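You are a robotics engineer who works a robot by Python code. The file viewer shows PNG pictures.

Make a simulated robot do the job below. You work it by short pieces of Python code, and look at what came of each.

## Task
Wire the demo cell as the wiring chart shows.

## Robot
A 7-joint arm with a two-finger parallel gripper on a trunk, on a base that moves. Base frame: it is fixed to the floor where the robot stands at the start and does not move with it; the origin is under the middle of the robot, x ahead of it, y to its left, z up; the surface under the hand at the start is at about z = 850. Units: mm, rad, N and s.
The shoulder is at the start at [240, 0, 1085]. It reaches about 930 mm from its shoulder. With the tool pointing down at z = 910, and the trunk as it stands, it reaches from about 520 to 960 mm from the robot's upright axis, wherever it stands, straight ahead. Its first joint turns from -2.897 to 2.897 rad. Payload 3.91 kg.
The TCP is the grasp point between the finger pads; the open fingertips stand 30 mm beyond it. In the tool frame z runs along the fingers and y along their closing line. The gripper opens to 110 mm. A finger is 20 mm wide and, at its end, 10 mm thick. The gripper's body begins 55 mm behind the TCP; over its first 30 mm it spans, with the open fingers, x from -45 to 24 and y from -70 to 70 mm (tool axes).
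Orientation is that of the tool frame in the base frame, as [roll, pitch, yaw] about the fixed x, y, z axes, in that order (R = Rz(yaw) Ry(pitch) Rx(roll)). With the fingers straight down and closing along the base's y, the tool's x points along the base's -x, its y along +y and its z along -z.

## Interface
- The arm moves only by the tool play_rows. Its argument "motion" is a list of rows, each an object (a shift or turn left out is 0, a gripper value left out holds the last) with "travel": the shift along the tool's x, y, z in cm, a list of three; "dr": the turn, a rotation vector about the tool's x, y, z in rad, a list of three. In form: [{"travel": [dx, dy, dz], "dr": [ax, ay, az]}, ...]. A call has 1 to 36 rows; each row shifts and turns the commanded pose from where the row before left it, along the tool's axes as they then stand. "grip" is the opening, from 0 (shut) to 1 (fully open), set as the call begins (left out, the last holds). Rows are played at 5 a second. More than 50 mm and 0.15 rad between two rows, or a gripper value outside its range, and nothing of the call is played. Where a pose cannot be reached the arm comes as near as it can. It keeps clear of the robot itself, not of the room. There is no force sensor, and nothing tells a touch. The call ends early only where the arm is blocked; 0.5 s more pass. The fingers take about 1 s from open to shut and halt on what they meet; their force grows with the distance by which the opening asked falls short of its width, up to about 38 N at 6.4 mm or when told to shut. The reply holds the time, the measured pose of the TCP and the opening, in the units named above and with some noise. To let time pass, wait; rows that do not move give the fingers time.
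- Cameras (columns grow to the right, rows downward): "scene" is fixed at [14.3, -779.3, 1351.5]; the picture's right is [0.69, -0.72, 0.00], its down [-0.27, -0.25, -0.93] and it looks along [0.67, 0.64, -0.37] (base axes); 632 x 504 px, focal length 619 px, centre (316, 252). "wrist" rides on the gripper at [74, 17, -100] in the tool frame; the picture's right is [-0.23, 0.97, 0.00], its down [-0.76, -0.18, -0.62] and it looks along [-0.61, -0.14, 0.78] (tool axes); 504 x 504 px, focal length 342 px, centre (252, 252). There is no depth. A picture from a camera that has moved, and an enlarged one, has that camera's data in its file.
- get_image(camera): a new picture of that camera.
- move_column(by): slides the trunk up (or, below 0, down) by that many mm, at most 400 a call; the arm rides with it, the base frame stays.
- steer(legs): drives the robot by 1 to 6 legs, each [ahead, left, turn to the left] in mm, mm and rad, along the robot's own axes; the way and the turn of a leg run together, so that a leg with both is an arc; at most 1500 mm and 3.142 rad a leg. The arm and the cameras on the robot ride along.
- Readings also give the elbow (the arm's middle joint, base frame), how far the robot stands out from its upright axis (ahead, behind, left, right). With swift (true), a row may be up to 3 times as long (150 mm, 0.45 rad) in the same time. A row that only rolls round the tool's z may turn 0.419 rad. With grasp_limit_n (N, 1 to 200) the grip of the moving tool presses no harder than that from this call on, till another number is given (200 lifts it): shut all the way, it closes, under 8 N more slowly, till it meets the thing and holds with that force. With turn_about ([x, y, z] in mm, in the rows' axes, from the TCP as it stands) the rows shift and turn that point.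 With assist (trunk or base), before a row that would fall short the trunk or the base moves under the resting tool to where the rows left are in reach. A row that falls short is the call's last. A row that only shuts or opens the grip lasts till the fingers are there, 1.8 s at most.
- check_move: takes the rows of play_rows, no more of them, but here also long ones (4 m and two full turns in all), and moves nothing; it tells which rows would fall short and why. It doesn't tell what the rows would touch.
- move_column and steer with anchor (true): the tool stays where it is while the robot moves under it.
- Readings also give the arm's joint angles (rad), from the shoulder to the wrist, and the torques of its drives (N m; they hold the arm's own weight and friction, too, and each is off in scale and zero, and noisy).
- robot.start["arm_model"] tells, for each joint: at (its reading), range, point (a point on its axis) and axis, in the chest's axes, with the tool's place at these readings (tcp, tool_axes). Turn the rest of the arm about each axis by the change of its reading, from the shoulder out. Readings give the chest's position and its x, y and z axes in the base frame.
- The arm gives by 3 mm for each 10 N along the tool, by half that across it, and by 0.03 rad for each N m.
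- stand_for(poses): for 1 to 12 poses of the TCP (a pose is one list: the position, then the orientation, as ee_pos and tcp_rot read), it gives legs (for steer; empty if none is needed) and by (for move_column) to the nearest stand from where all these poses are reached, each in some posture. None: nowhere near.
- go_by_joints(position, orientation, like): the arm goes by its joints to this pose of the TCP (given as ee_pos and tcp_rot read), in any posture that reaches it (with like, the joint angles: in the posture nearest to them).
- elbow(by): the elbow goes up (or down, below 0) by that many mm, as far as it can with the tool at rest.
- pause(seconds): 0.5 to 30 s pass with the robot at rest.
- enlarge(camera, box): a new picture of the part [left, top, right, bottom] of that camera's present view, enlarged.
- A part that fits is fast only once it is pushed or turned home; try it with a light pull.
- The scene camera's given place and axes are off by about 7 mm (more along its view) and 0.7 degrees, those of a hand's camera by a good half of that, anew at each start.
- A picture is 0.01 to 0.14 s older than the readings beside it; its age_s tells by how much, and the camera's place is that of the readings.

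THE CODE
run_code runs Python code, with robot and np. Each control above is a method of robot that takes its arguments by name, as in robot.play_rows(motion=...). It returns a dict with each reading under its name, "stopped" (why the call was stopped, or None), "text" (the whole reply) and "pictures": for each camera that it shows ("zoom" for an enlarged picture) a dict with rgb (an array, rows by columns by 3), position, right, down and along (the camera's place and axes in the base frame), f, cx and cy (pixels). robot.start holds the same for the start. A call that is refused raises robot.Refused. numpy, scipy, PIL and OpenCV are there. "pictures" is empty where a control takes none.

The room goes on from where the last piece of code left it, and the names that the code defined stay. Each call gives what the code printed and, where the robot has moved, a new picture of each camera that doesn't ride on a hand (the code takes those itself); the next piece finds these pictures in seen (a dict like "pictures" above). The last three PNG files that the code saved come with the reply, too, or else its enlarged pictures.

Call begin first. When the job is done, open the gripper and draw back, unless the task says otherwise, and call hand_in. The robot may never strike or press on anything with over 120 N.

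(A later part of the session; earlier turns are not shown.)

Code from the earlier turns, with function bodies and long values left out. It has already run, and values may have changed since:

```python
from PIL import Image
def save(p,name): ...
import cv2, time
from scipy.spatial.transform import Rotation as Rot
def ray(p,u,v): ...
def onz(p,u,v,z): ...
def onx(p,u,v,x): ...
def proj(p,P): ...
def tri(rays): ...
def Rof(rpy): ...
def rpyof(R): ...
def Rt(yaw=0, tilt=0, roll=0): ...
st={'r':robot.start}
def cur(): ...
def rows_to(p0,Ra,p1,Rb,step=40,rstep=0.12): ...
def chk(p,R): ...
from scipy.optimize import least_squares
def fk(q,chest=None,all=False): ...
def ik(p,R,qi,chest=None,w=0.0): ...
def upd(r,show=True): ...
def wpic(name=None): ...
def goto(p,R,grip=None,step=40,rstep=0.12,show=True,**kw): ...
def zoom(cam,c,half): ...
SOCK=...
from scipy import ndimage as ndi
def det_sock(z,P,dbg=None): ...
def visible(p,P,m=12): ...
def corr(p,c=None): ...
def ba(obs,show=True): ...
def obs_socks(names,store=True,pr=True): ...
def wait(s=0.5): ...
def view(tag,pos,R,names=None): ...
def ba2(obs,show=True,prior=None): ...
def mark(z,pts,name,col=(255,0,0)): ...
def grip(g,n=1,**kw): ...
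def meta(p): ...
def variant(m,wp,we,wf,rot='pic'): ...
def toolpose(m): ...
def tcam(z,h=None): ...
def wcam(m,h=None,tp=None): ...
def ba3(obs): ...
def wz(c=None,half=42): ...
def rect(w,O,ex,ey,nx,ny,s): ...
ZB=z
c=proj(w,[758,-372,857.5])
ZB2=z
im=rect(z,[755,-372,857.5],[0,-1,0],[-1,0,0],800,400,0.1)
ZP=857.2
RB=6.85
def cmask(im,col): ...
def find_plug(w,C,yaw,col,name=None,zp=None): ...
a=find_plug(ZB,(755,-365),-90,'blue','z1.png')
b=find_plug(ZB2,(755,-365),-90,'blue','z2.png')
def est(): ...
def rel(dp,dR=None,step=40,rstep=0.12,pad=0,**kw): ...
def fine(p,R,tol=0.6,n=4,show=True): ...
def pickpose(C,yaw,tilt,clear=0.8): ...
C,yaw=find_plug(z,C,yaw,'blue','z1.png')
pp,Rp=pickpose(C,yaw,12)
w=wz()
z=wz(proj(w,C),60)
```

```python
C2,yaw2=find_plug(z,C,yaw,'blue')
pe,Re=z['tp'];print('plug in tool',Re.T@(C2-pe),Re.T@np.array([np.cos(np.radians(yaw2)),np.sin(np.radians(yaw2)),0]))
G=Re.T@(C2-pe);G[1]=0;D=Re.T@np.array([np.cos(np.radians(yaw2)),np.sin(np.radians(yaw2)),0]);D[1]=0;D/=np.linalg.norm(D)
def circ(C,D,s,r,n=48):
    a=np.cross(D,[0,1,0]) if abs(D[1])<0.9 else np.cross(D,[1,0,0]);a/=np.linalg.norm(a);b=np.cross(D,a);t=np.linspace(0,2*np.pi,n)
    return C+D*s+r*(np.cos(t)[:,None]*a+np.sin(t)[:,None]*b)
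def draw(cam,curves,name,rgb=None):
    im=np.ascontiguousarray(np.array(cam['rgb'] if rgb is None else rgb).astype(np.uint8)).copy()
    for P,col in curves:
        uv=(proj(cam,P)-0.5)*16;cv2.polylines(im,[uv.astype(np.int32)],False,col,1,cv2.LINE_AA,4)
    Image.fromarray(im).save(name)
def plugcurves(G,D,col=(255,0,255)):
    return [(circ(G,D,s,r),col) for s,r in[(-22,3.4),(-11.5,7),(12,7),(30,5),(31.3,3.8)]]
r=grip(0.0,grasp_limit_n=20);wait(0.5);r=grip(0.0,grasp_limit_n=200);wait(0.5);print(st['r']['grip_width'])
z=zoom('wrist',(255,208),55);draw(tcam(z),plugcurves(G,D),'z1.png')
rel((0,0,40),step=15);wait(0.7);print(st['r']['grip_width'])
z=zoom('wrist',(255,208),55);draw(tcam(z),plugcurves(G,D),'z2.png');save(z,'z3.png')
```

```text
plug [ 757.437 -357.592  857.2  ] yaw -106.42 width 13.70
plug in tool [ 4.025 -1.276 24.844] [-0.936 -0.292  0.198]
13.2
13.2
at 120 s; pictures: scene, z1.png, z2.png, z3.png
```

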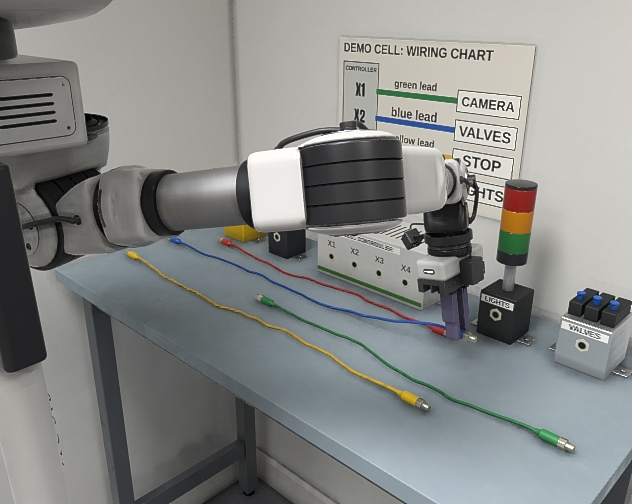

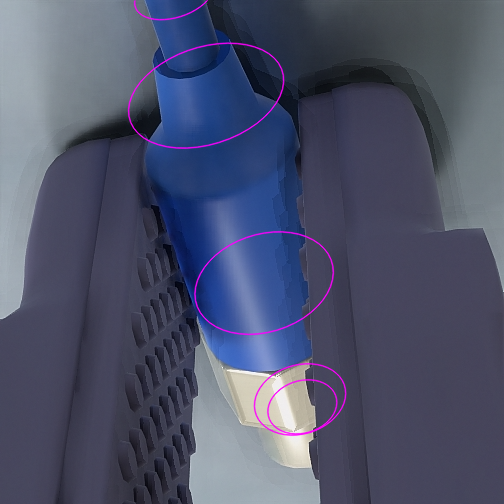

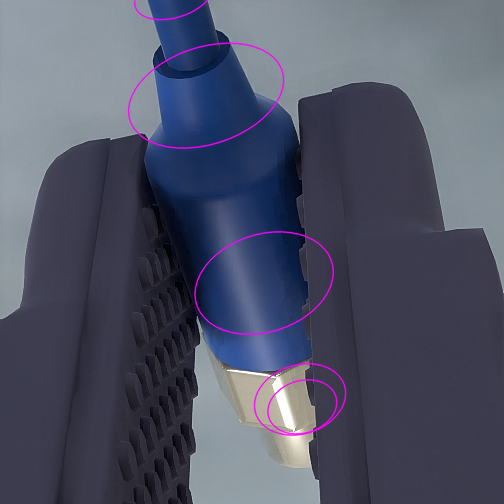

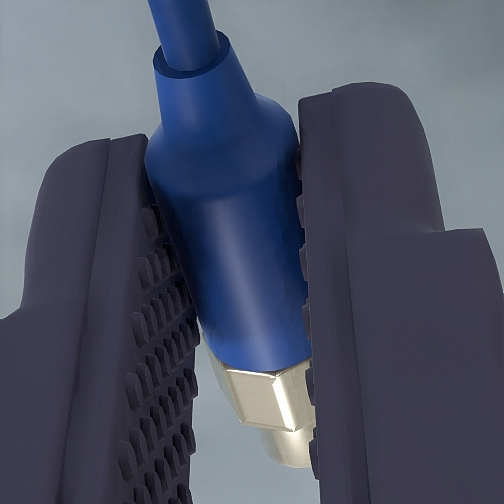

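```python
G=Re.T@(C-pe);print(G);G[1]=0;D=Re.T@np.array([np.cos(np.radians(yaw)),np.sin(np.radians(yaw)),0]);print(D);D[1]=0;D/=np.linalg.norm(D)
ZH=z
draw(tcam(z),plugcurves(G,D),'z2.png')
s=zoom('scene',(460,332),42);save(s,'z1.png')
```

```text
[ 0.844  0.062 25.508]
[-0.979 -0.003  0.206]
at 120 s; pictures: z2.png, z1.png
```

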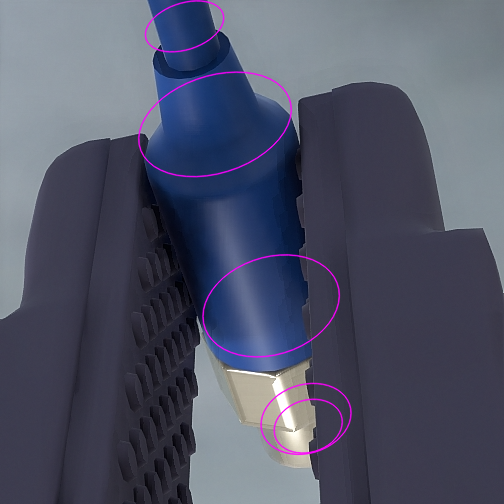

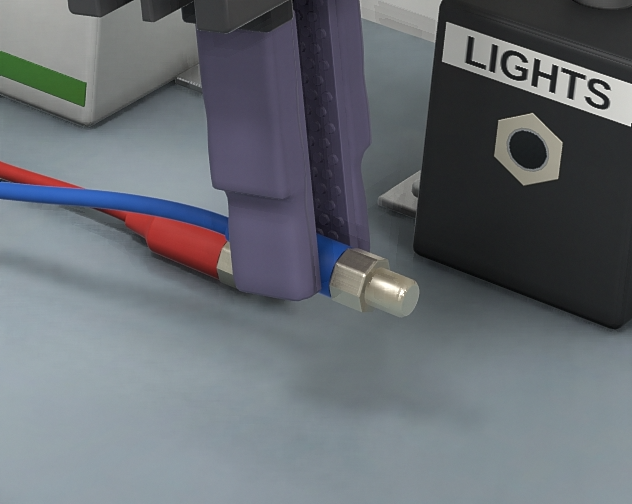

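```python
TIP=31.3
def pose_for(G,D,tip,pitch=0,yaw=0):
    "tool pose putting the plug tip at 'tip', pointing +x"
    tilt=np.degrees(np.arctan2(D[2],-D[0]))
    R=Rt(yaw,tilt+pitch)
    return np.array(tip)-R@(G+D*TIP),R
G=G+np.array([0,0,-2.0])
goto((760,-440,935),Rt(-75,12),step=25,rstep=0.08)
pt,Rr=pose_for(G,D,SOCK['VAL']+[-50,0,5])
goto(pt,Rr,step=20,rstep=0.08);wait(0.7)
w=wz();save(w,'w.png');print(st['r']['grip_width'])
z=zoom('wrist',(255,208),55);draw(tcam(z),plugcurves(G,D),'z2.png')
```

```text
t 121.4 pos [ 758.3 -441.3  935.3] err [-1.7 -1.3  0.3] rerr [-0.007 -0.006  0.004] g 13.2 q [1.382, 1.785, -1.778, 1.639, 1.555, -1.344, 1.567] elb [394.7, -437.2, 1206.5]
t 125.1 pos [ 774.8 -508.1  922.6] err [ 2.488  2.666 -0.871] rerr [0.009 0.002 0.003] g 13.2 q [1.438, 1.639, -1.676, 1.372, 1.682, -1.278, -0.08] elb [376.6, -449.6, 1152.5]
13.2
at 126 s; pictures: scene, w.png, z2.png
```

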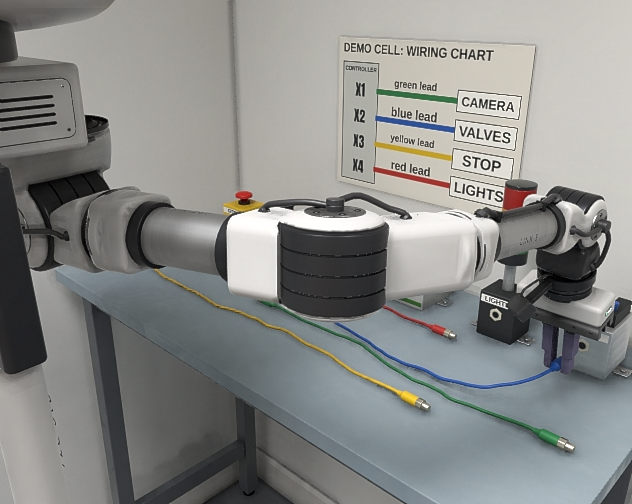

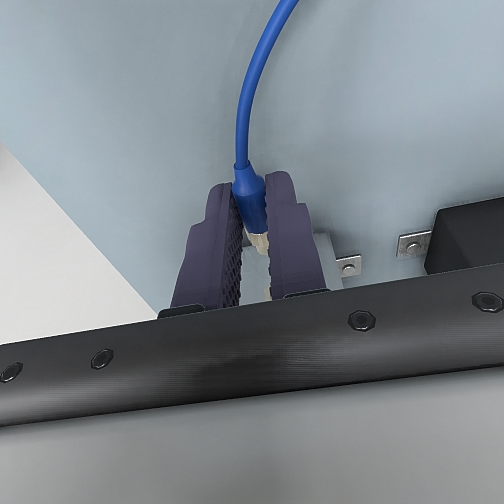

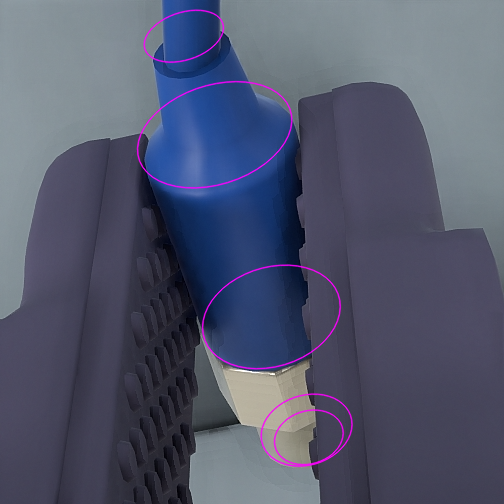

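```python
PROF=[(-21.6,3.5),(-14.3,4.5),(-11.4,7.0),(12.0,7.0),(21.2,5.0),(30.0,5.0),(31.3,3.8)]
def plugcurves(G,D,col=(255,0,255)):
    return [(circ(G,D,s,r),col) for s,r in [PROF[0],PROF[2],PROF[3],PROF[5],PROF[6]]]
def up(cam,k,box=None):
    c=dict(cam);im=np.array(cam['rgb']).astype(np.uint8)
    if box is not None:
        im=im[box[1]:box[3],box[0]:box[2]];c['cx']-=box[0];c['cy']-=box[1]
    c['rgb']=cv2.resize(im,None,fx=k,fy=k,interpolation=cv2.INTER_CUBIC);c['f']*=k;c['cx']*=k;c['cy']*=k;return c
Da=np.array([np.cos(np.radians(-89.7)),np.sin(np.radians(-89.7)),0])
draw(up(ZB,2,(130,0,400,420)),plugcurves(a[0],Da),'z1.png')
draw(up(ZB2,2,(60,150,460,350)),plugcurves(b[0],Da),'z2.png')
```

```text
at 126 s; pictures: z1.png, z2.png
```

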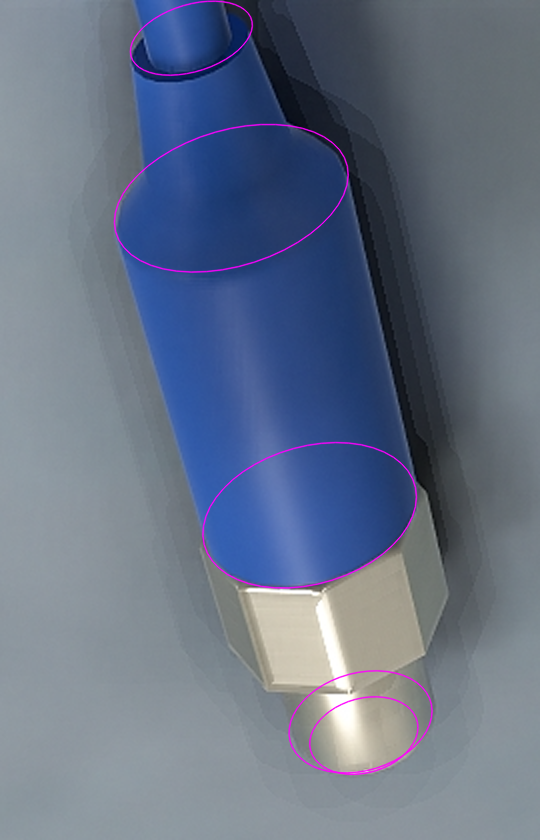

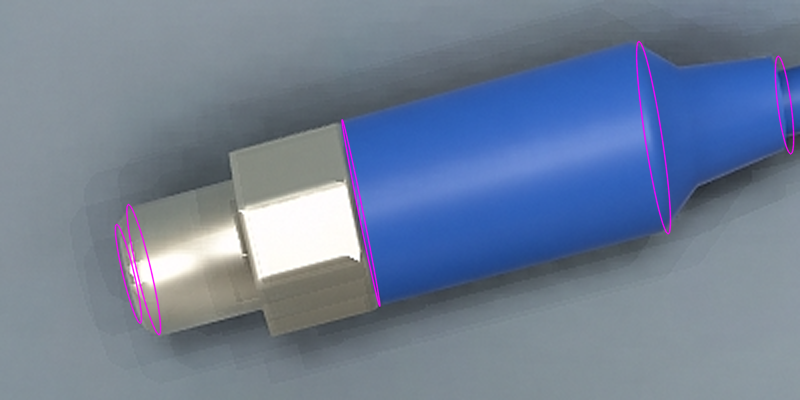

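```python
def Dof(th,ps): return np.array([-np.cos(th)*np.cos(ps),np.sin(ps),np.sin(th)*np.cos(ps)])
def contour_pts(O,G,D):
    v=O-G;a=v@D;e1=v-a*D;rho=np.linalg.norm(e1);e1/=rho;e2=np.cross(D,e1)
    def P(s,r,ph): return G+D*s+r*(np.cos(ph)*e1+np.sin(ph)*e2)
    out=[]  # point, neighbour (tangent), group
    for sg in(1,-1):
        k=(4.5-3.5)/(21.1-14.3)
        for s in np.linspace(-20.3,-16,10):
            r=3.5+k*(s+21.1);ph=sg*np.arccos((r-k*(s-a))/rho);out.append((P(s,r,ph),P(s+.1,r+.1*k,ph),0))
        for ph in np.radians(np.linspace(88,120,8))*sg: out.append((P(-11.3,6.93,ph),P(-11.3,6.93,ph+.01),1))
        ph=sg*np.arccos(5/rho)
        for s in np.linspace(26.5,29.5,5): out.append((P(s,5,ph),P(s+.1,5,ph),4))
    for ph in np.radians(np.linspace(-85,85,18)): out.append((P(-21.1,3.5,ph),P(-21.1,3.5,ph+.01),2))
    for ph in np.radians(np.linspace(-70,70,20)): out.append((P(12,7,ph),P(12,7,ph+.01),3))
    for ph in np.radians(np.linspace(-80,80,18)): out.append((P(30.5,4.85,ph),P(30.5,4.85,ph+.01),5))
    return np.array([o[0] for o in out]),np.array([o[1] for o in out]),np.array([o[2] for o in out])
def fit_hand(z,G,D,col,name=None,occl=True,cam=None,sy=0.25):
    cam=tcam(z) if cam is None else cam;k=cam['f']/342.2
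    im=cv2.GaussianBlur(np.array(z['rgb']).astype(np.float32),(0,0),0.8)
    x0=np.r_[G,np.arctan2(D[2],-D[0]),np.arcsin(D[1])];x=x0.copy();lim=np.log(im+12)
    for it,rg in enumerate([16,12,8,5,4,3]):
        P,Q,gp=contour_pts(cam['position'],x[:3],Dof(*x[3:]));uv=proj(cam,P);t=proj(cam,Q)-uv;t/=np.linalg.norm(t,axis=1)[:,None];n=np.c_[-t[:,1],t[:,0]]
        full=(uv-[cam['cx'],cam['cy']])/k+252
        ok=np.ones(len(P),bool)
        if occl: ok=(full[:,0]<264.2+(full[:,1]-175)*0.036)|(full[:,1]<172)
        ds=np.arange(-rg,rg+.01,.25);S_=uv[:,None,:]+ds[None,:,None]*n[:,None,:]-.5
        pr=cv2.remap(lim,S_[...,0].astype(np.float32),S_[...,1].astype(np.float32),cv2.INTER_CUBIC,borderMode=cv2.BORDER_REPLICATE)
        gr=np.linalg.norm(np.gradient(ndi.gaussian_filter1d(pr,2,axis=1),axis=1),axis=2)
        raw=cv2.remap(im,S_[...,0].astype(np.float32),S_[...,1].astype(np.float32),cv2.INTER_CUBIC,borderMode=cv2.BORDER_REPLICATE)
        cg=np.abs(np.gradient(ndi.gaussian_filter1d(cmask(raw,col),2,axis=1),axis=1))
        gr=np.where(np.isin(gp,(0,1,3))[:,None],cg+0.05*gr,gr)*np.exp(-0.5*(ds/(1.2*rg))**2)
        j=gr.argmax(1);tgt=uv+ds[j][:,None]*n;ok&=(j>0)&(j<len(ds)-1)
        def f(y):
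            P,_,_=contour_pts(cam['position'],y[:3],Dof(*y[3:]));e=((proj(cam,P)-tgt)*n).sum(1)[ok]/(0.25*k)
            c=max(0.7,rg/4);e=np.sign(e)*c*np.sqrt(np.log1p((e/c)**2))
            return np.r_[e*0.6,(y[0]-x0[0])/2,y[1]/sy,(y[2]-x0[2])/2.5,(y[3]-x0[3])/0.05,y[4]/0.015]
        s=least_squares(f,x,x_scale=[1,1,1,.02,.02]);x=s.x
    cov=np.linalg.inv(s.jac.T@s.jac);G2=x[:3];D2=Dof(*x[3:])
    P,_,_=contour_pts(cam['position'],G2,D2);e=((proj(cam,P)-tgt)*n).sum(1)
    print('G',G2,'pitch %.2f yaw %.2f'%tuple(np.degrees(x[3:])),'tip',G2+D2*TIP,'sd',np.sqrt(np.diag(cov))*[1,1,1,57,57],'res',[round(float(np.median(np.abs(e[ok&(gp==g)]))),2) for g in range(6) if (ok&(gp==g)).any()])
    if name:
        c=up(cam,2,(100,0,400,504));I=np.ascontiguousarray(c['rgb']).copy()
        for p_,t_,o in zip(proj(c,P),tgt,ok):
            if o: cv2.circle(I,(int(p_[0]),int(p_[1])),1,(255,0,255),-1)
        Image.fromarray(I).save(name)
    return G2,D2
def hz(): return zoom('wrist',(255,210),50)
z=hz();G1,D1=fit_hand(z,G+[-0.5,0,0],D,'blue','z1.png')
fit_hand(ZH,G+[-0.5,0,0],D,'blue');fit_hand(ZH,G+[-2,0,2],D,'blue');fit_hand(ZH,G+[-2,0,2],D,'blue',sy=2);
```

```text
G [-1.272 -0.297 26.211] pitch 11.18 yaw -0.22 tip [-31.978  -0.419  32.279] sd [0.352 0.088 0.585 0.417 0.135] res [1.59, 0.69, 0.33, 0.36, 0.32, 1.44]
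G [-1.652 -0.226 26.66 ] pitch 10.57 yaw 0.33 tip [-32.42   -0.045  32.404] sd [0.364 0.092 0.598 0.441 0.166] res [1.1, 0.64, 0.22, 0.4, 0.77, 1.78]
G [-1.902 -0.273 27.061] pitch 10.28 yaw 0.34 tip [-32.699  -0.087  32.646] sd [0.355 0.088 0.582 0.439 0.156] res [1.03, 0.53, 0.26, 0.47, 0.55, 1.72]
G [-2.002 -0.406 27.287] pitch 10.25 yaw -0.01 tip [-32.803  -0.414  32.854] sd [0.357 0.093 0.59  0.439 0.149] res [0.85, 0.49, 0.23, 0.32, 0.49, 2.19]
at 126 s; pictures: z1.png
```

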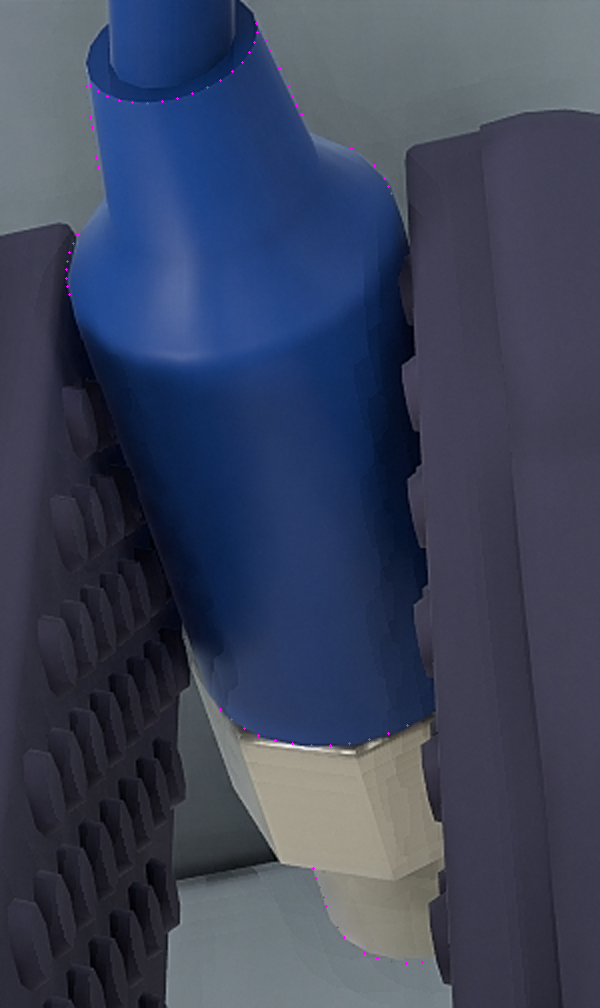

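```python
pe,Re=ZB['tp'];Gt=Re.T@(a[0]-pe);Dt=Re.T@Da;print('true',Gt,np.degrees(np.arctan2(Dt[2],-Dt[0])),np.degrees(np.arcsin(Dt[1])))
cam=tcam(ZB);cam['position']=cam['position']-np.array([0,Gt[1],0]);Gt[1]=0
fit_hand(ZB,Gt,Dt,'blue',occl=False,cam=cam)
G,D=np.array([-1.2,-0.25,26.1]),Dof(np.radians(11.2),0)
pt,Rr=pose_for(G,D,SOCK['VAL']+[-12,0,0])
goto(pt,Rr,step=10);fine(pt,Rr,tol=0.8,n=2)
def sockcurves(P,col=(0,255,0)):
    t=np.radians(np.arange(0,361,60)+0)
    return [(circ(P,np.array([1.,0,0]),0,5.4),col),(circ(P,np.array([1.,0,0]),0,6.1),col)]
def look(n,name='z2.png'):
    z=wz((260,250),42);pe,Re=z['tp'];tip=pe+Re@(G+D*TIP)
    print('tip-sock',tip-SOCK[n],'dir',Re@D,'grip',st['r']['grip_width'])
    c=up(z,2,(100,100,420,460));draw(c,sockcurves(SOCK[n])+plugcurves(pe+Re@G,Re@D)[3:4],name);return z
z=look('VAL');save(z,'z1.png')
```

```text
true [ 3.653  5.126 84.785] 14.812212934582105 -0.0010872762028636084
G [ 3.121 -0.055 86.376] pitch 14.06 yaw 0.44 tip [-27.24    0.184  93.981] sd [0.322 0.064 0.828 0.437 0.117] res [0.41, 0.42, 0.44, 0.38, 0.48, 0.31]
t 127.0 pos [ 808.7 -511.9  921.4] err [ 0.619 -1.384  0.736] rerr [ 0.001 -0.002  0.001] g 13.2 q [1.33, 1.637, -1.688, 1.229, 1.698, -1.288, -0.113] elb [415.5, -438.6, 1150.5]
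   fine err [-0.086 -1.385  0.826] [-3.631  4.309 -1.365]
   fine err [-0.397 -0.798 -1.279] [ 2.377 -2.117 -0.924]
   fine err [0.088 0.351 0.594] [ 1.807 -2.466 -0.248]
tip-sock [-11.85    0.387   0.686] dir [ 1.    -0.     0.002] grip 13.2
at 130 s; pictures: scene, z2.png, z1.png
```

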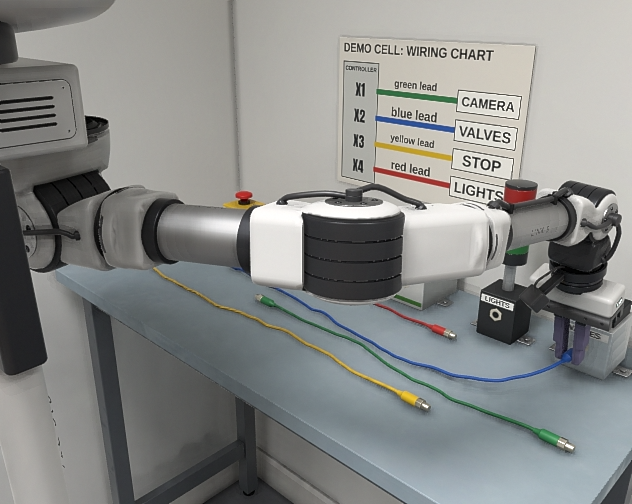

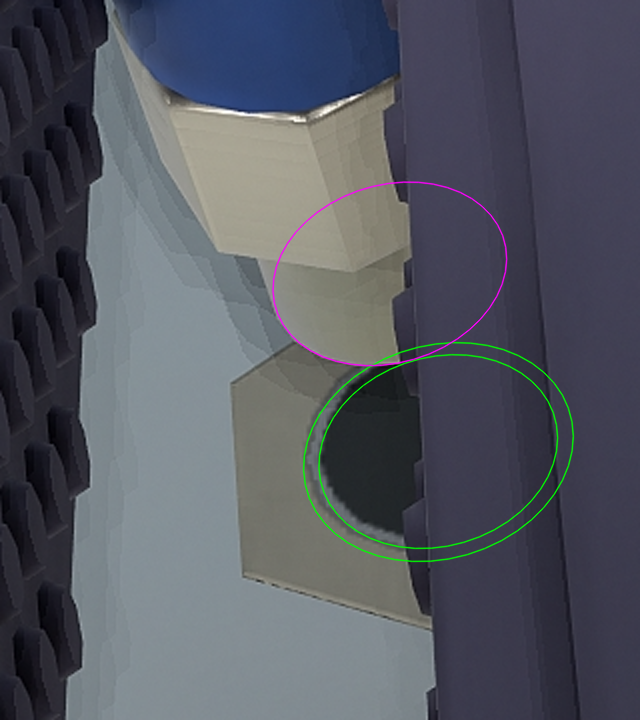

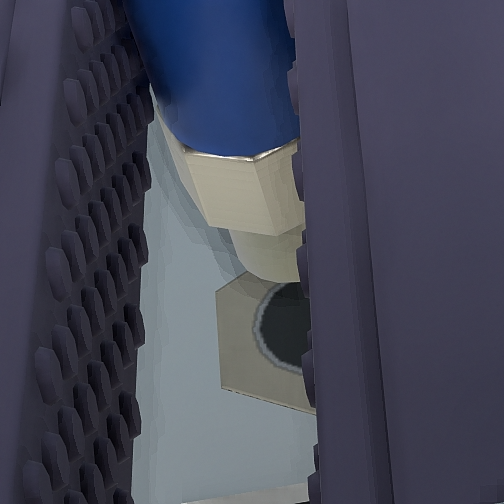

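```python
def sock_fit(z,n,tipuv=None):
    P=SOCK[n].copy();k=z['f']/342.2
    g=cv2.GaussianBlur(np.array(z['rgb']).astype(np.float32).mean(2),(0,0),1.0)
    pe,Re=z['tp'];pin=proj(z,np.vstack([circ(pe+Re@G,Re@D,s,r) for s,r in[(21,5.4),(30.5,5.4)]]));hull=cv2.convexHull(pin.astype(np.float32))
    for it,rg in enumerate((2.5,1.2,0.6)):
        pts=[]
        for t in np.radians(np.arange(0,360,5)):
            e=np.array([0,np.cos(t),np.sin(t)]);rs=np.arange(5.4-rg-.3,5.4+rg+.3,0.03);uv=proj(z,P+rs[:,None]*e)
            full=(uv-[z['cx'],z['cy']])/k+252
            if (full[:,0]>264.2+(full[:,1]-175)*0.036).any(): continue
            if any(cv2.pointPolygonTest(hull,(float(a),float(b)),False)>=0 for a,b in uv[::8]): continue
            pr=ndi.map_coordinates(g,[uv[:,1]-.5,uv[:,0]-.5],order=1)
            lo=pr[:8].mean()
            if lo>75 or pr.max()<lo+22: continue
            j=np.argmax(pr>lo+max(12,0.4*(pr.max()-lo)));pts.append((P+rs[j]*e)[1:])
        if len(pts)<6: print('socket: few points',len(pts));return None
        pts=np.array(pts)
        s=least_squares(lambda c:np.linalg.norm(pts-c,axis=1)-5.42,P[1:],loss='soft_l1',f_scale=0.1);P[1:]=s.x
    print('socket seen at',P-SOCK[n],'n',len(pts),'res %.2f'%s.fun.std())
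    return P
def look(n,name='z2.png'):
    z=wz((260,250),42);pe,Re=z['tp'];tip=pe+Re@(G+D*TIP)
    P=sock_fit(z,n);Q=SOCK[n] if P is None else P
    print('tip-sock(map)',tip-SOCK[n],'tip-sock(seen)',tip-Q,'dir',Re@D,'grip',st['r']['grip_width'])
    if name:
        c=up(z,2,(100,100,420,460));draw(c,sockcurves(Q)+plugcurves(pe+Re@G,Re@D)[3:4],name)
    return z,tip-Q,tip-SOCK[n]
G,D=np.array([-0.75,-0.2,25.4]),Dof(np.radians(11.7),0)
z,e,em=look('VAL')
rel((5,-e[1],-e[2]));wait(0.8);z,e,em=look('VAL')
```

```text
socket seen at [ 0.     0.196 -0.654] n 21 res 0.05
tip-sock(map) [-12.429   0.437   1.011] tip-sock(seen) [-12.429   0.241   1.664] dir [ 1.    -0.    -0.006] grip 13.2
socket: few points 0
tip-sock(map) [-7.568 -0.926 -0.187] tip-sock(seen) [-7.568 -0.926 -0.187] dir [ 1.    -0.001 -0.007] grip 13.2
at 132 s; pictures: scene, z2.png
```

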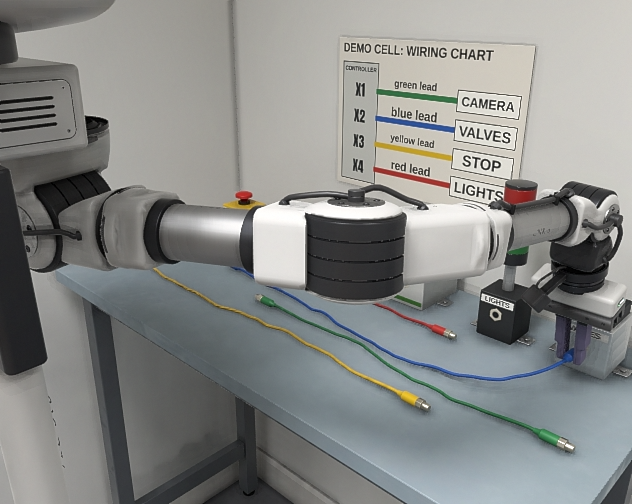

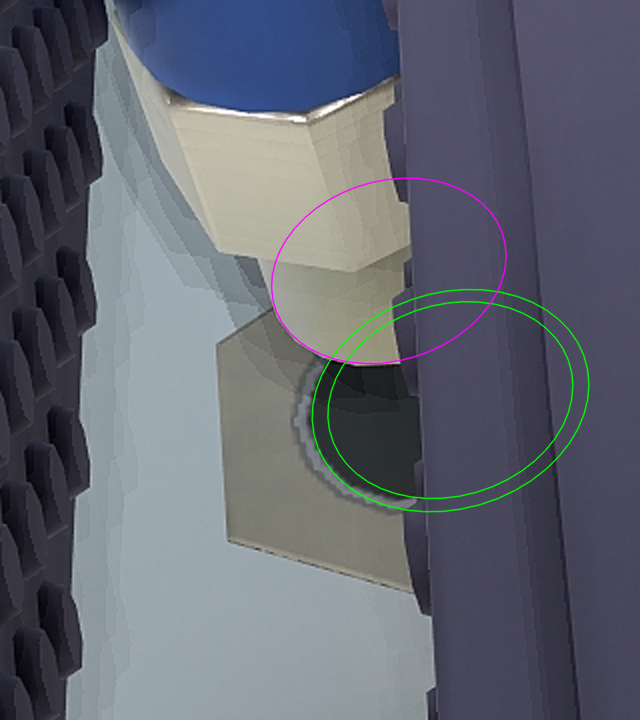

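```python
def sock_fit(z,n):
    P=SOCK[n].copy();k=z['f']/342.2
    g=cv2.GaussianBlur(np.array(z['rgb']).astype(np.float32).mean(2),(0,0),1.0)
    pe,Re=z['tp'];pin=proj(z,np.vstack([circ(pe+Re@G,Re@D,s,r) for s,r in[(21,5.3),(30.4,5.3)]]));hull=cv2.convexHull(pin.astype(np.float32))
    M=np.ones(g.shape,np.uint8);cv2.fillConvexPoly(M,hull.astype(np.int32),0)
    vv,uu=np.mgrid[:g.shape[0],:g.shape[1]];fu=(uu-z['cx'])/k+252;fv=(vv-z['cy'])/k+252
    M[fu>264.6+(fv-175)*0.036]=0
    for it,rg in enumerate((3.0,1.5,0.7)):
        pts=[]
        for t in np.radians(np.arange(0,360,4)):
            e=np.array([0,np.cos(t),np.sin(t)]);rs=np.arange(5.4-rg-.3,5.4+rg+.3,0.03);uv=proj(z,P+rs[:,None]*e)
            ok=ndi.map_coordinates(M,[uv[:,1]-.5,uv[:,0]-.5],order=0)>0
            if ok.sum()<25: continue
            a=np.argmax(ok);b=a+(np.argmin(ok[a:]) if not ok[a:].all() else len(ok)-a)
            if b-a<25: continue
            pr=ndi.map_coordinates(g,[uv[a:b,1]-.5,uv[a:b,0]-.5],order=1);lo=pr[:6].mean()
            if lo>75 or pr.max()<lo+22: continue
            j=np.argmax(pr>lo+max(12,0.4*(pr.max()-lo)));pts.append((P+rs[a+j]*e)[1:])
        if len(pts)<6: print('socket: few points',len(pts));return None
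        pts=np.array(pts)
        s=least_squares(lambda c:np.linalg.norm(pts-c,axis=1)-5.42,P[1:],loss='soft_l1',f_scale=0.1);P[1:]=s.x
    print('socket seen at',P-SOCK[n],'n',len(pts),'res %.2f'%s.fun.std())
    return P
z,e,em=look('VAL');print(st['r']['joint torques'])
rel((5,-e[1],-e[2]),step=3);wait(0.8);z,e,em=look('VAL','z1.png');print(st['r']['joint torques'])
```

```text
socket seen at [ 0.    -0.798 -0.124] n 25 res 0.04
tip-sock(map) [-7.568 -0.926 -0.187] tip-sock(seen) [-7.568 -0.128 -0.063] dir [ 1.    -0.001 -0.007] grip 13.2
[-1.62, 21.74, 6.62, -1.67, 0.13, 0.27, 0.07]
socket seen at [0.    0.483 0.189] n 25 res 0.05
tip-sock(map) [-2.654  0.76  -0.329] tip-sock(seen) [-2.654  0.277 -0.518] dir [ 1.    -0.    -0.007] grip 13.2
[-1.28, 22.12, 6.78, -1.6, 0.13, 0.29, 0.11]
at 133 s; pictures: scene, z2.png, z1.png
```

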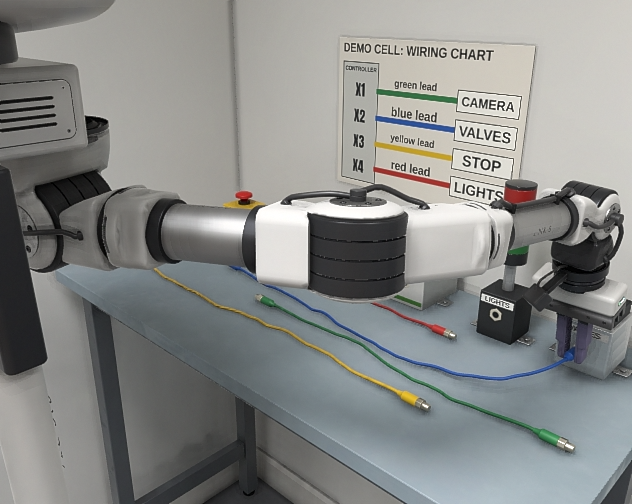

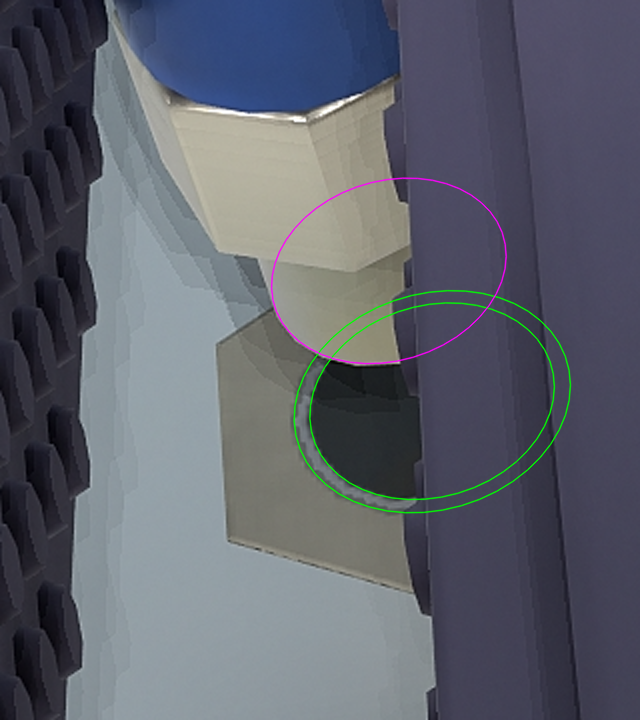

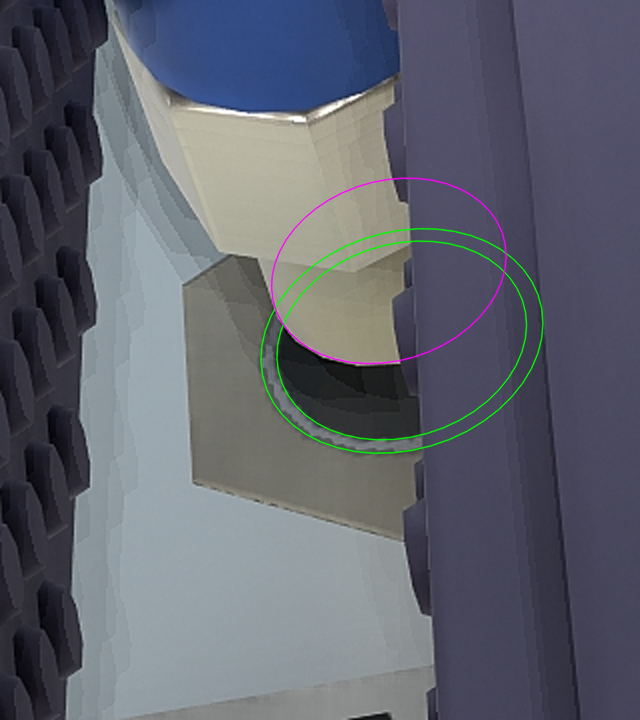

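```python
def jac(q,pt):
    J=np.zeros((6,7));p,R=fk(q)
    for i in range(7):
        d=np.zeros(7);d[i]=1e-4;p2,R2=fk(q+d)
        J[:3,i]=((p2+R2@pt)-(p+R@pt))/1e-4/1000;J[3:,i]=Rot.from_matrix(R2@R.T).as_rotvec()/1e-4
    return J
def tq(n=3):
    return np.mean([wait(0.5)['joint torques'] for i in range(n)],0)
def force(t0,t=None):
    t=np.array(st['r']['joint torques']) if t is None else t
    J=jac(np.array(st['r']['joint angles']),G+D*TIP);w=1/np.array([.4,.5,.3,.3,.1,.1,.1])
    return np.linalg.lstsq(J[:3].T*w[:,None],(t-t0)*w,rcond=None)[0]
def state(n,t0):
    pe,Re=est();e=pe+Re@(G+D*TIP)-SOCK[n];F=force(t0)
    print('  tip-sock',e,'dir',Re@D,'F',F,'grip',st['r']['grip_width']);return e,F
T0=tq()
rel((5,-0.2,0.3),step=2.5);wait(0.6);state('VAL',T0);look('VAL','z1.png')
rel((4,0,0),step=2);wait(0.6);state('VAL',T0);look('VAL','z2.png');
```

```text
tip-sock [ 2.64  -0.078 -0.369] dir [ 1.     0.002 -0.009] F [ 1.161 -1.551  1.482] grip 13.2
socket seen at [ 0.    -0.035  1.321] n 16 res 0.12
tip-sock(map) [ 2.64  -0.078 -0.369] tip-sock(seen) [ 2.64  -0.043 -1.689] dir [ 1.     0.002 -0.009] grip 13.2
  tip-sock [ 5.172  0.403 -0.786] dir [ 1.     0.002 -0.013] F [ 6.244 -2.798 -0.205] grip 13.2
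socket: few points 5
tip-sock(map) [ 5.172  0.403 -0.786] tip-sock(seen) [ 5.172  0.403 -0.786] dir [ 1.     0.002 -0.013] grip 13.2
at 137 s; pictures: scene, z1.png, z2.png
```

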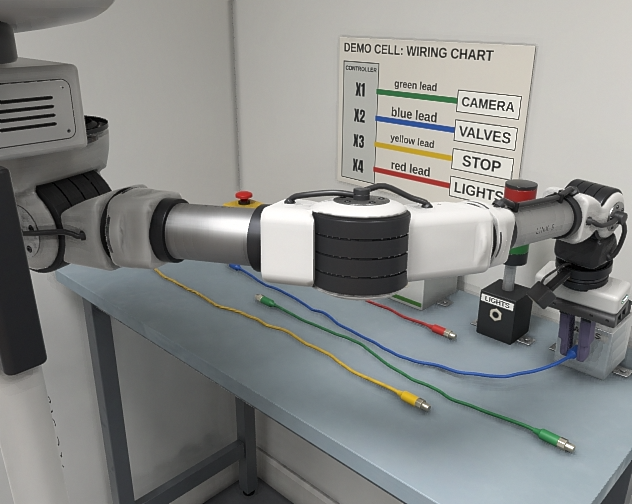

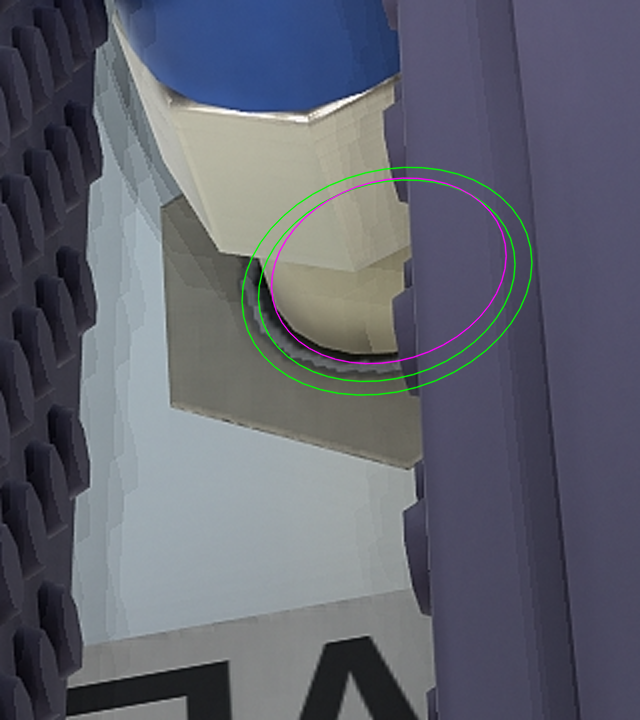

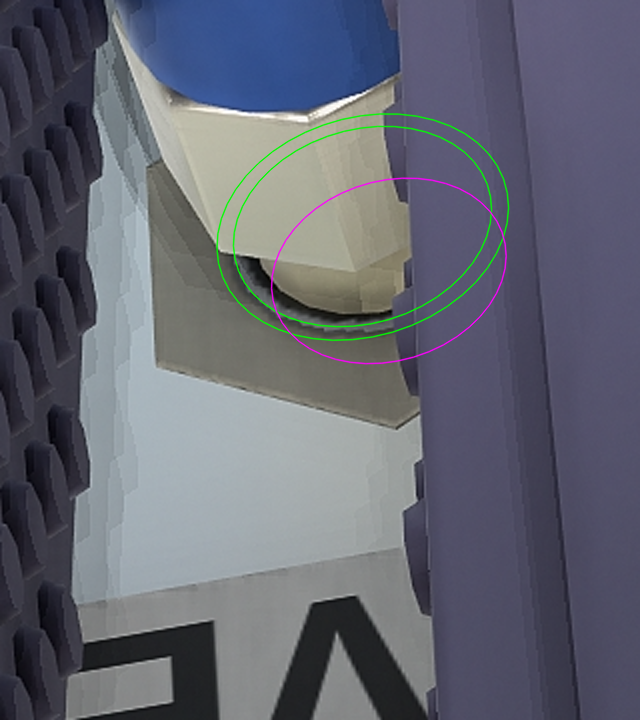

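```python
for i in range(6):
    rel((2.5,0,0),step=2.5);wait(0.6);e,F=state('VAL',T0)
    if F[0]>28: break
z=wz((260,250),42);save(z,'z1.png')
fit_hand(hz(),G,D,'blue');
```

```text
tip-sock [ 6.103  0.813 -0.646] dir [ 1.     0.005 -0.016] F [ 9.284 -4.084  0.079] grip 13.2
  tip-sock [ 6.938  0.467 -0.776] dir [ 1.     0.002 -0.021] F [12.878 -3.465 -0.269] grip 13.2
  tip-sock [10.775  0.803 -0.724] dir [ 1.     0.002 -0.018] F [10.653 -2.642 -0.056] grip 13.2
  tip-sock [10.455  0.468 -0.582] dir [ 1.     0.004 -0.024] F [16.405 -5.316 -0.339] grip 13.2
  tip-sock [10.694  0.456 -0.542] dir [ 1.     0.002 -0.028] F [20.931 -5.55  -0.223] grip 13.2
  tip-sock [10.645  0.709 -2.055] dir [ 0.999  0.002 -0.036] F [27.998 -7.203 -0.446] grip 13.2
G [-1.343 -0.351 26.462] pitch 10.80 yaw 0.04 tip [-32.089  -0.328  32.328] sd [0.311 0.087 0.53  0.354 0.169] res [1.55, 0.34, 0.25, 0.63, 1.84, 0.67]
at 144 s; pictures: scene, z1.png
```

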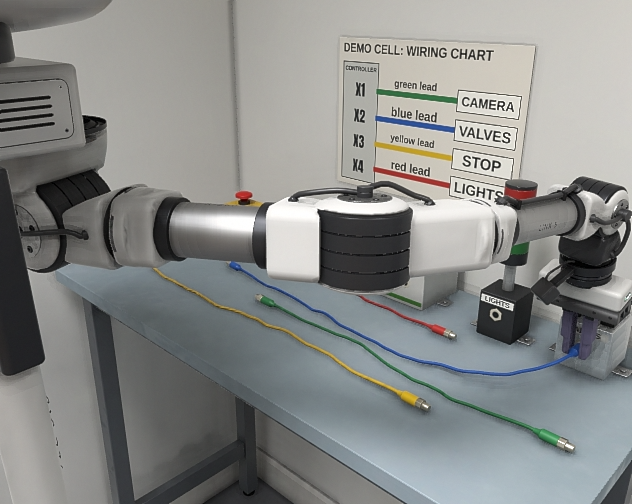

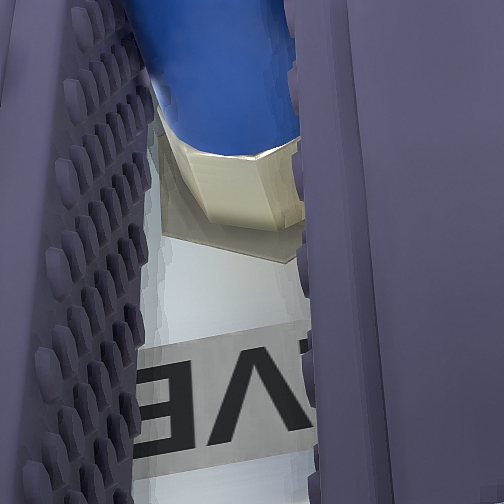

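```python
rel((-8,0,0),step=4);wait(0.6);e,F=state('VAL',T0)
for i in range(5):
    rel((-2,0,0));wait(0.6);e,F=state('VAL',T0)
    if F[0]<-4: break
z=wz((260,250),42);save(z,'z1.png')
```

```text
tip-sock [10.903 -0.314 -1.029] dir [ 1.     0.002 -0.016] F [ 9.585 -3.005 -0.366] grip 13.2
  tip-sock [10.91  -0.121 -1.258] dir [ 1.     0.004 -0.015] F [ 3.991 -0.742  1.847] grip 13.2
  tip-sock [10.734 -0.285 -1.14 ] dir [ 1.     0.003 -0.008] F [-1.458 -1.505  0.289] grip 13.2
  tip-sock [10.882  0.353 -0.946] dir [ 1.     0.003 -0.001] F [-5.951 -1.112  1.172] grip 13.2
at 148 s; pictures: scene, z1.png
```

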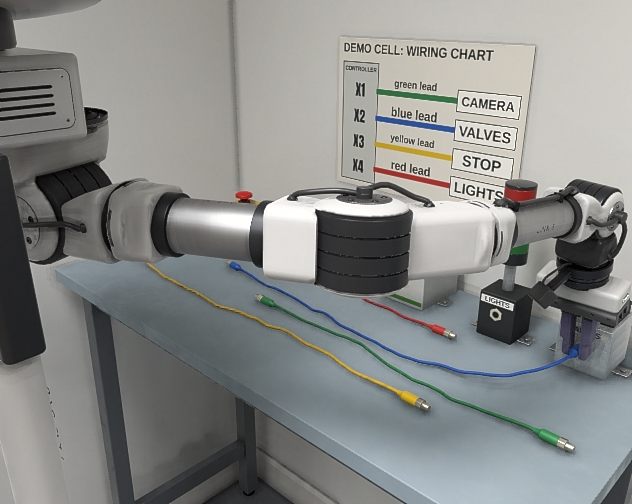

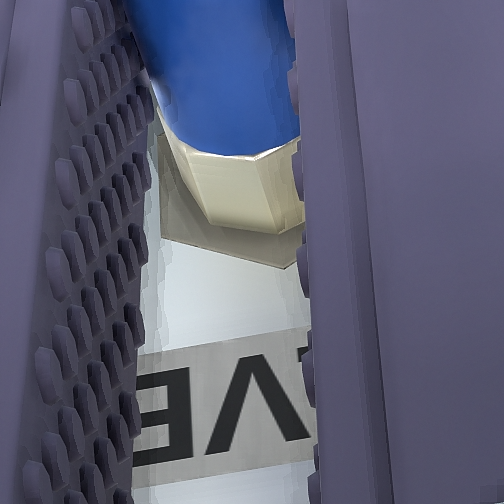

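```python
rel((2.7,0,0));wait(0.5);state('VAL',T0)
grip(0.33);wait(0.5);print(st['r']['grip_width'])
p0,Ra=cur();rel(-Ra[:,2]*45+[-5,0,0],step=15)
goto((740,-470,1010),Rt(0,15));wait(0.5)
s=zoom('scene',(572,352),42);save(s,'z1.png')
w=wz();save(w,'w.png')
```

```text
tip-sock [10.831  0.266 -0.588] dir [ 1.     0.005 -0.008] F [-2.311 -1.86   1.739] grip 13.2
35.9
t 152.8 pos [ 740.9 -469.6 1010.8] err [0.9 0.4 0.8] rerr [-0.001  0.001 -0.006] g 35.9 q [1.578, 1.724, -1.548, 1.632, 1.709, -1.323, 0.065] elb [327.5, -452.7, 1198.1]
at 153 s; pictures: scene, z1.png, w.png
```

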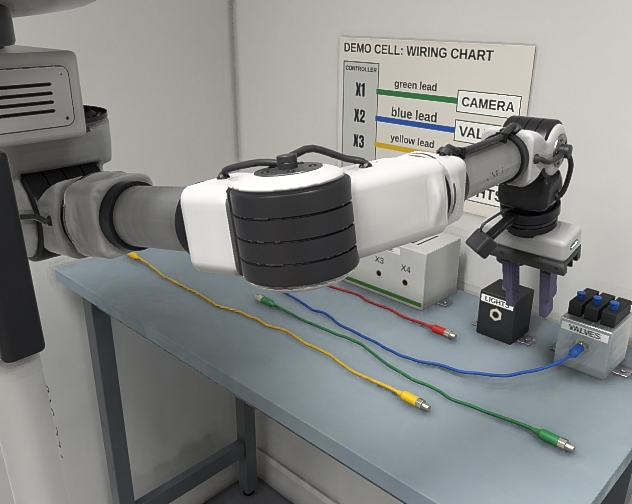

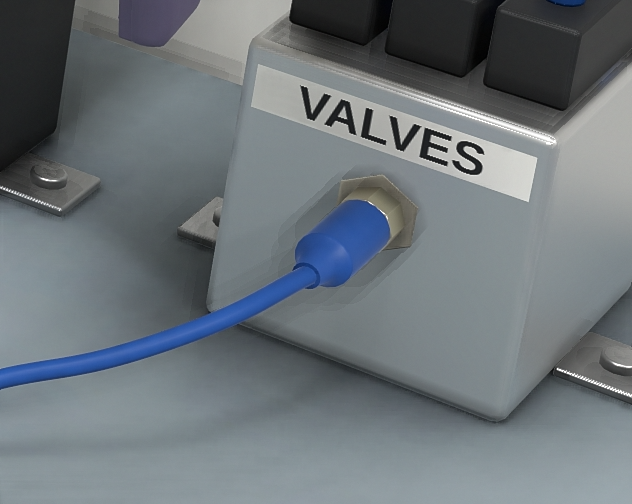

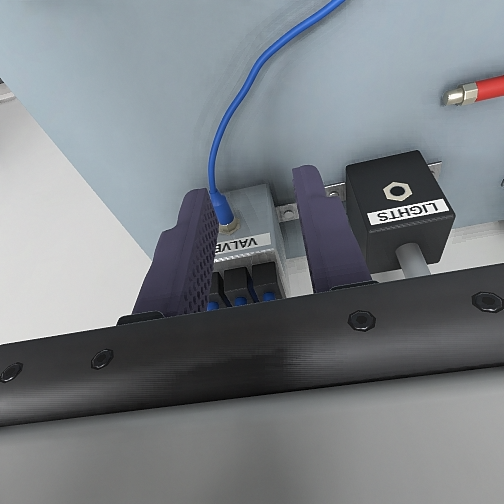

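```python
def fingermask(w):
    im=np.array(w['rgb']).astype(np.uint8);m=np.ones(im.shape[:2],np.uint8)
    vv,uu=np.mgrid[:504,:504];m[vv>333-0.15*uu]=0
    g=st['r']['grip_width'];t=tcam(w)
    for sg in(1,-1):
        pts=np.array([[a,sg*(g/2+b),c] for a in(-12,12) for b,c in((-1.5,32),(12,32),(18,8),(20,-55),(-1.5,-55))])
        cv2.fillConvexPoly(m,cv2.convexHull(proj(t,pts).astype(np.float32)).astype(np.int32),0)
    return m
def topmap(views,name='map.png',z=853):
    # picture: right = -y, up = +x ; 1 px = 1 mm
    X0,X1,Y0,Y1=440,960,-680,480
    O=[(X0+X1)/2,(Y0+Y1)/2,z];nx,ny=Y1-Y0,X1-X0;out=np.zeros((ny,nx,3),np.uint8);best=np.zeros((ny,nx))
    i,j=np.meshgrid(np.arange(nx)-nx/2+.5,np.arange(ny)-ny/2+.5);P=np.array(O)+i[...,None]*np.array([0,-1,0])+j[...,None]*np.array([-1,0,0])
    for w in views:
        im=rect(w,O,[0,-1,0],[-1,0,0],nx,ny,1.0);c=dict(w);c['rgb']=np.repeat(w['mask'][...,None]*255,3,2)
        ok=(rect(c,O,[0,-1,0],[-1,0,0],nx,ny,1.0)[...,0]>250)&((P-w['position'])@w['along']>50)
        sc=ok/np.linalg.norm(P-w['position'],axis=2);k=sc>best;out[k]=im[k];best[k]=sc[k]
    for y in range(-600,401,100):
        cv2.line(out,(Y1-y,ny-8),(Y1-y,ny),(255,255,255),1);cv2.putText(out,str(y),(Y1-y-15,ny-12),0,0.4,(255,255,255),1)
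    for x in range(500,901,100):
        cv2.line(out,(0,X1-x),(8,X1-x),(255,255,255),1);cv2.putText(out,str(x),(10,X1-x+4),0,0.4,(255,255,255),1)
    Image.fromarray(out).save(name)
def survey(ys=(-400,-100,220),x=660,z=1130,g=1.0):
    V=[]
    for y in ys:
        goto((x,y,z),Rt(0,0),grip=g,show=False);wait(0.6);w=wz();w['mask']=fingermask(w);V.append(w)
    topmap(V);return V
goto((680,-420,1100),Rt(0,5))
V=survey()
print(st['r']['joint angles'],st['r']['elbow'])
```

```text
t 154.9 pos [ 680.7 -419.8 1099.9] err [ 0.7  0.2 -0.1] rerr [-0.    -0.003 -0.005] g 35.9 q [1.644, 1.901, -1.403, 1.745, 1.915, -1.581, 0.15] elb [305.4, -438.8, 1254.9]
[0.22, 1.962, -1.384, 1.714, 1.986, -1.684, 1.562] [623.9, -135.4, 1279.1]
at 163 s; pictures: scene, map.png
```

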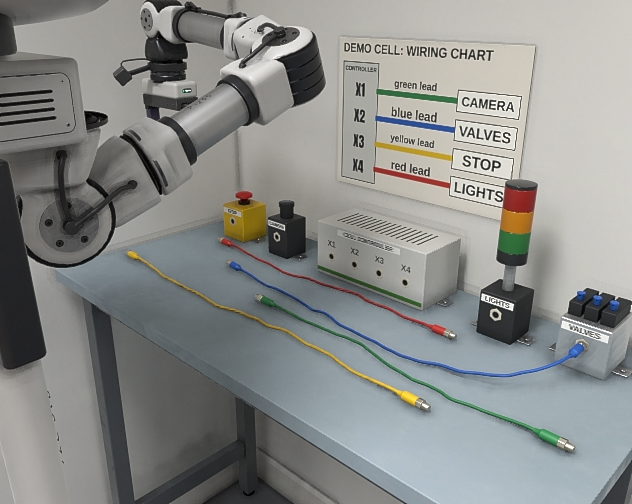

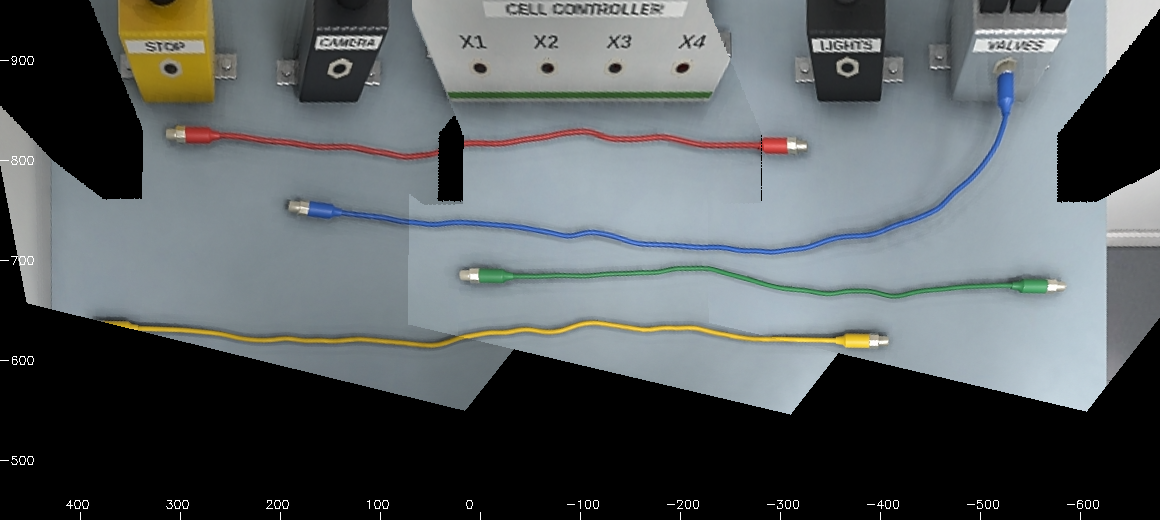

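```python
S=robot.get_image(camera='scene')['pictures']['scene']
guess={'X1':(331,257),'X2':(354,264),'X3':(378,273),'X4':(405,283),'CAM':(277,237),'STOP':(233,221),'LIG':(496,315)}
SO=[]
for n,c in guess.items():
    z=zoom('scene',c,42);k=z['f']/S['f'];u=(c[0]+.5-S['cx'])*k+z['cx'];v=(c[1]+.5-S['cy'])*k+z['cy']
    g=cv2.GaussianBlur(np.array(z['rgb']).astype(np.float32).mean(2),(0,0),1);lab,_=ndi.label(g<g[int(v),int(u)]+30)
    jj,ii=np.nonzero(lab==lab[int(v),int(u)]);uv=(np.array([ii.mean()+.5,jj.mean()+.5])-[z['cx'],z['cy']])/k+[S['cx'],S['cy']]
    print(n,len(ii),uv,proj(S,SOCK[n]));SO.append((SOCK[n],uv))
def fS(x): return np.r_[np.concatenate([proj(corr(S,x),P)-uv for P,uv in SO])/0.2,x[:3]/6,x[3:]/0.01]
s=least_squares(fS,np.zeros(6));SC=s.x;print(SC,s.fun[:-6]*0.2)
Sc=corr(S,SC)
z=zoom('scene',(515,250),85);zc=corr(z,SC)
cv=[(circ(np.array([886,-370,h_]),np.array([0,0,1.]),0,25),(0,255,255)) for h_ in (975,1100)]
draw(zc,cv,'z1.png')
z=zoom('scene',(275,225),50);zc=corr(z,SC)
cv=[(circ(np.array([884,150.4,950]),np.array([0,0,1.]),0,15),(0,255,255)),(circ(np.array([893,301,950]),np.array([0,0,1.]),0,19),(0,255,255))]
draw(zc,cv,'z2.png')
print('ctrl top corners',onx(Sc,318,222,858),onx(Sc,425,256,858))
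z=zoom('scene',(165,80),50);zc=corr(z,SC);pe,Re=est()
def box(x,y,z_): return np.array([pe+Re@np.array(p) for p in [(x[0],-y,z_),(x[1],-y,z_),(x[1],y,z_),(x[0],y,z_),(x[0],-y,z_)]])
draw(zc,[(box((-24,24),58,-55),(0,255,255)),(box((-45,24),70,-55),(255,0,255))],'z3.png')
```

```text
X1 541 [331.445 256.493] [328.338 254.667]
X2 616 [354.382 264.665] [351.367 262.645]
X3 658 [378.823 273.359] [375.958 271.19 ]
X4 713 [404.961 282.659] [402.231 280.312]
CAM 411 [276.824 237.071] [273.504 235.617]
STOP 338 [232.737 221.367] [229.473 220.378]
LIG 998 [495.537 314.879] [493.216 311.991]
[-3.478 -2.793 -4.828  0.001 -0.002 -0.006] [-0.069 -0.024 -0.063 -0.055 -0.006 -0.031  0.025 -0.024 -0.083 -0.043  0.124  0.106  0.061  0.066]
ctrl top corners [858.     27.695 958.685] [ 858.    -228.32   957.761]
at 163 s; pictures: z1.png, z2.png, z3.png
```

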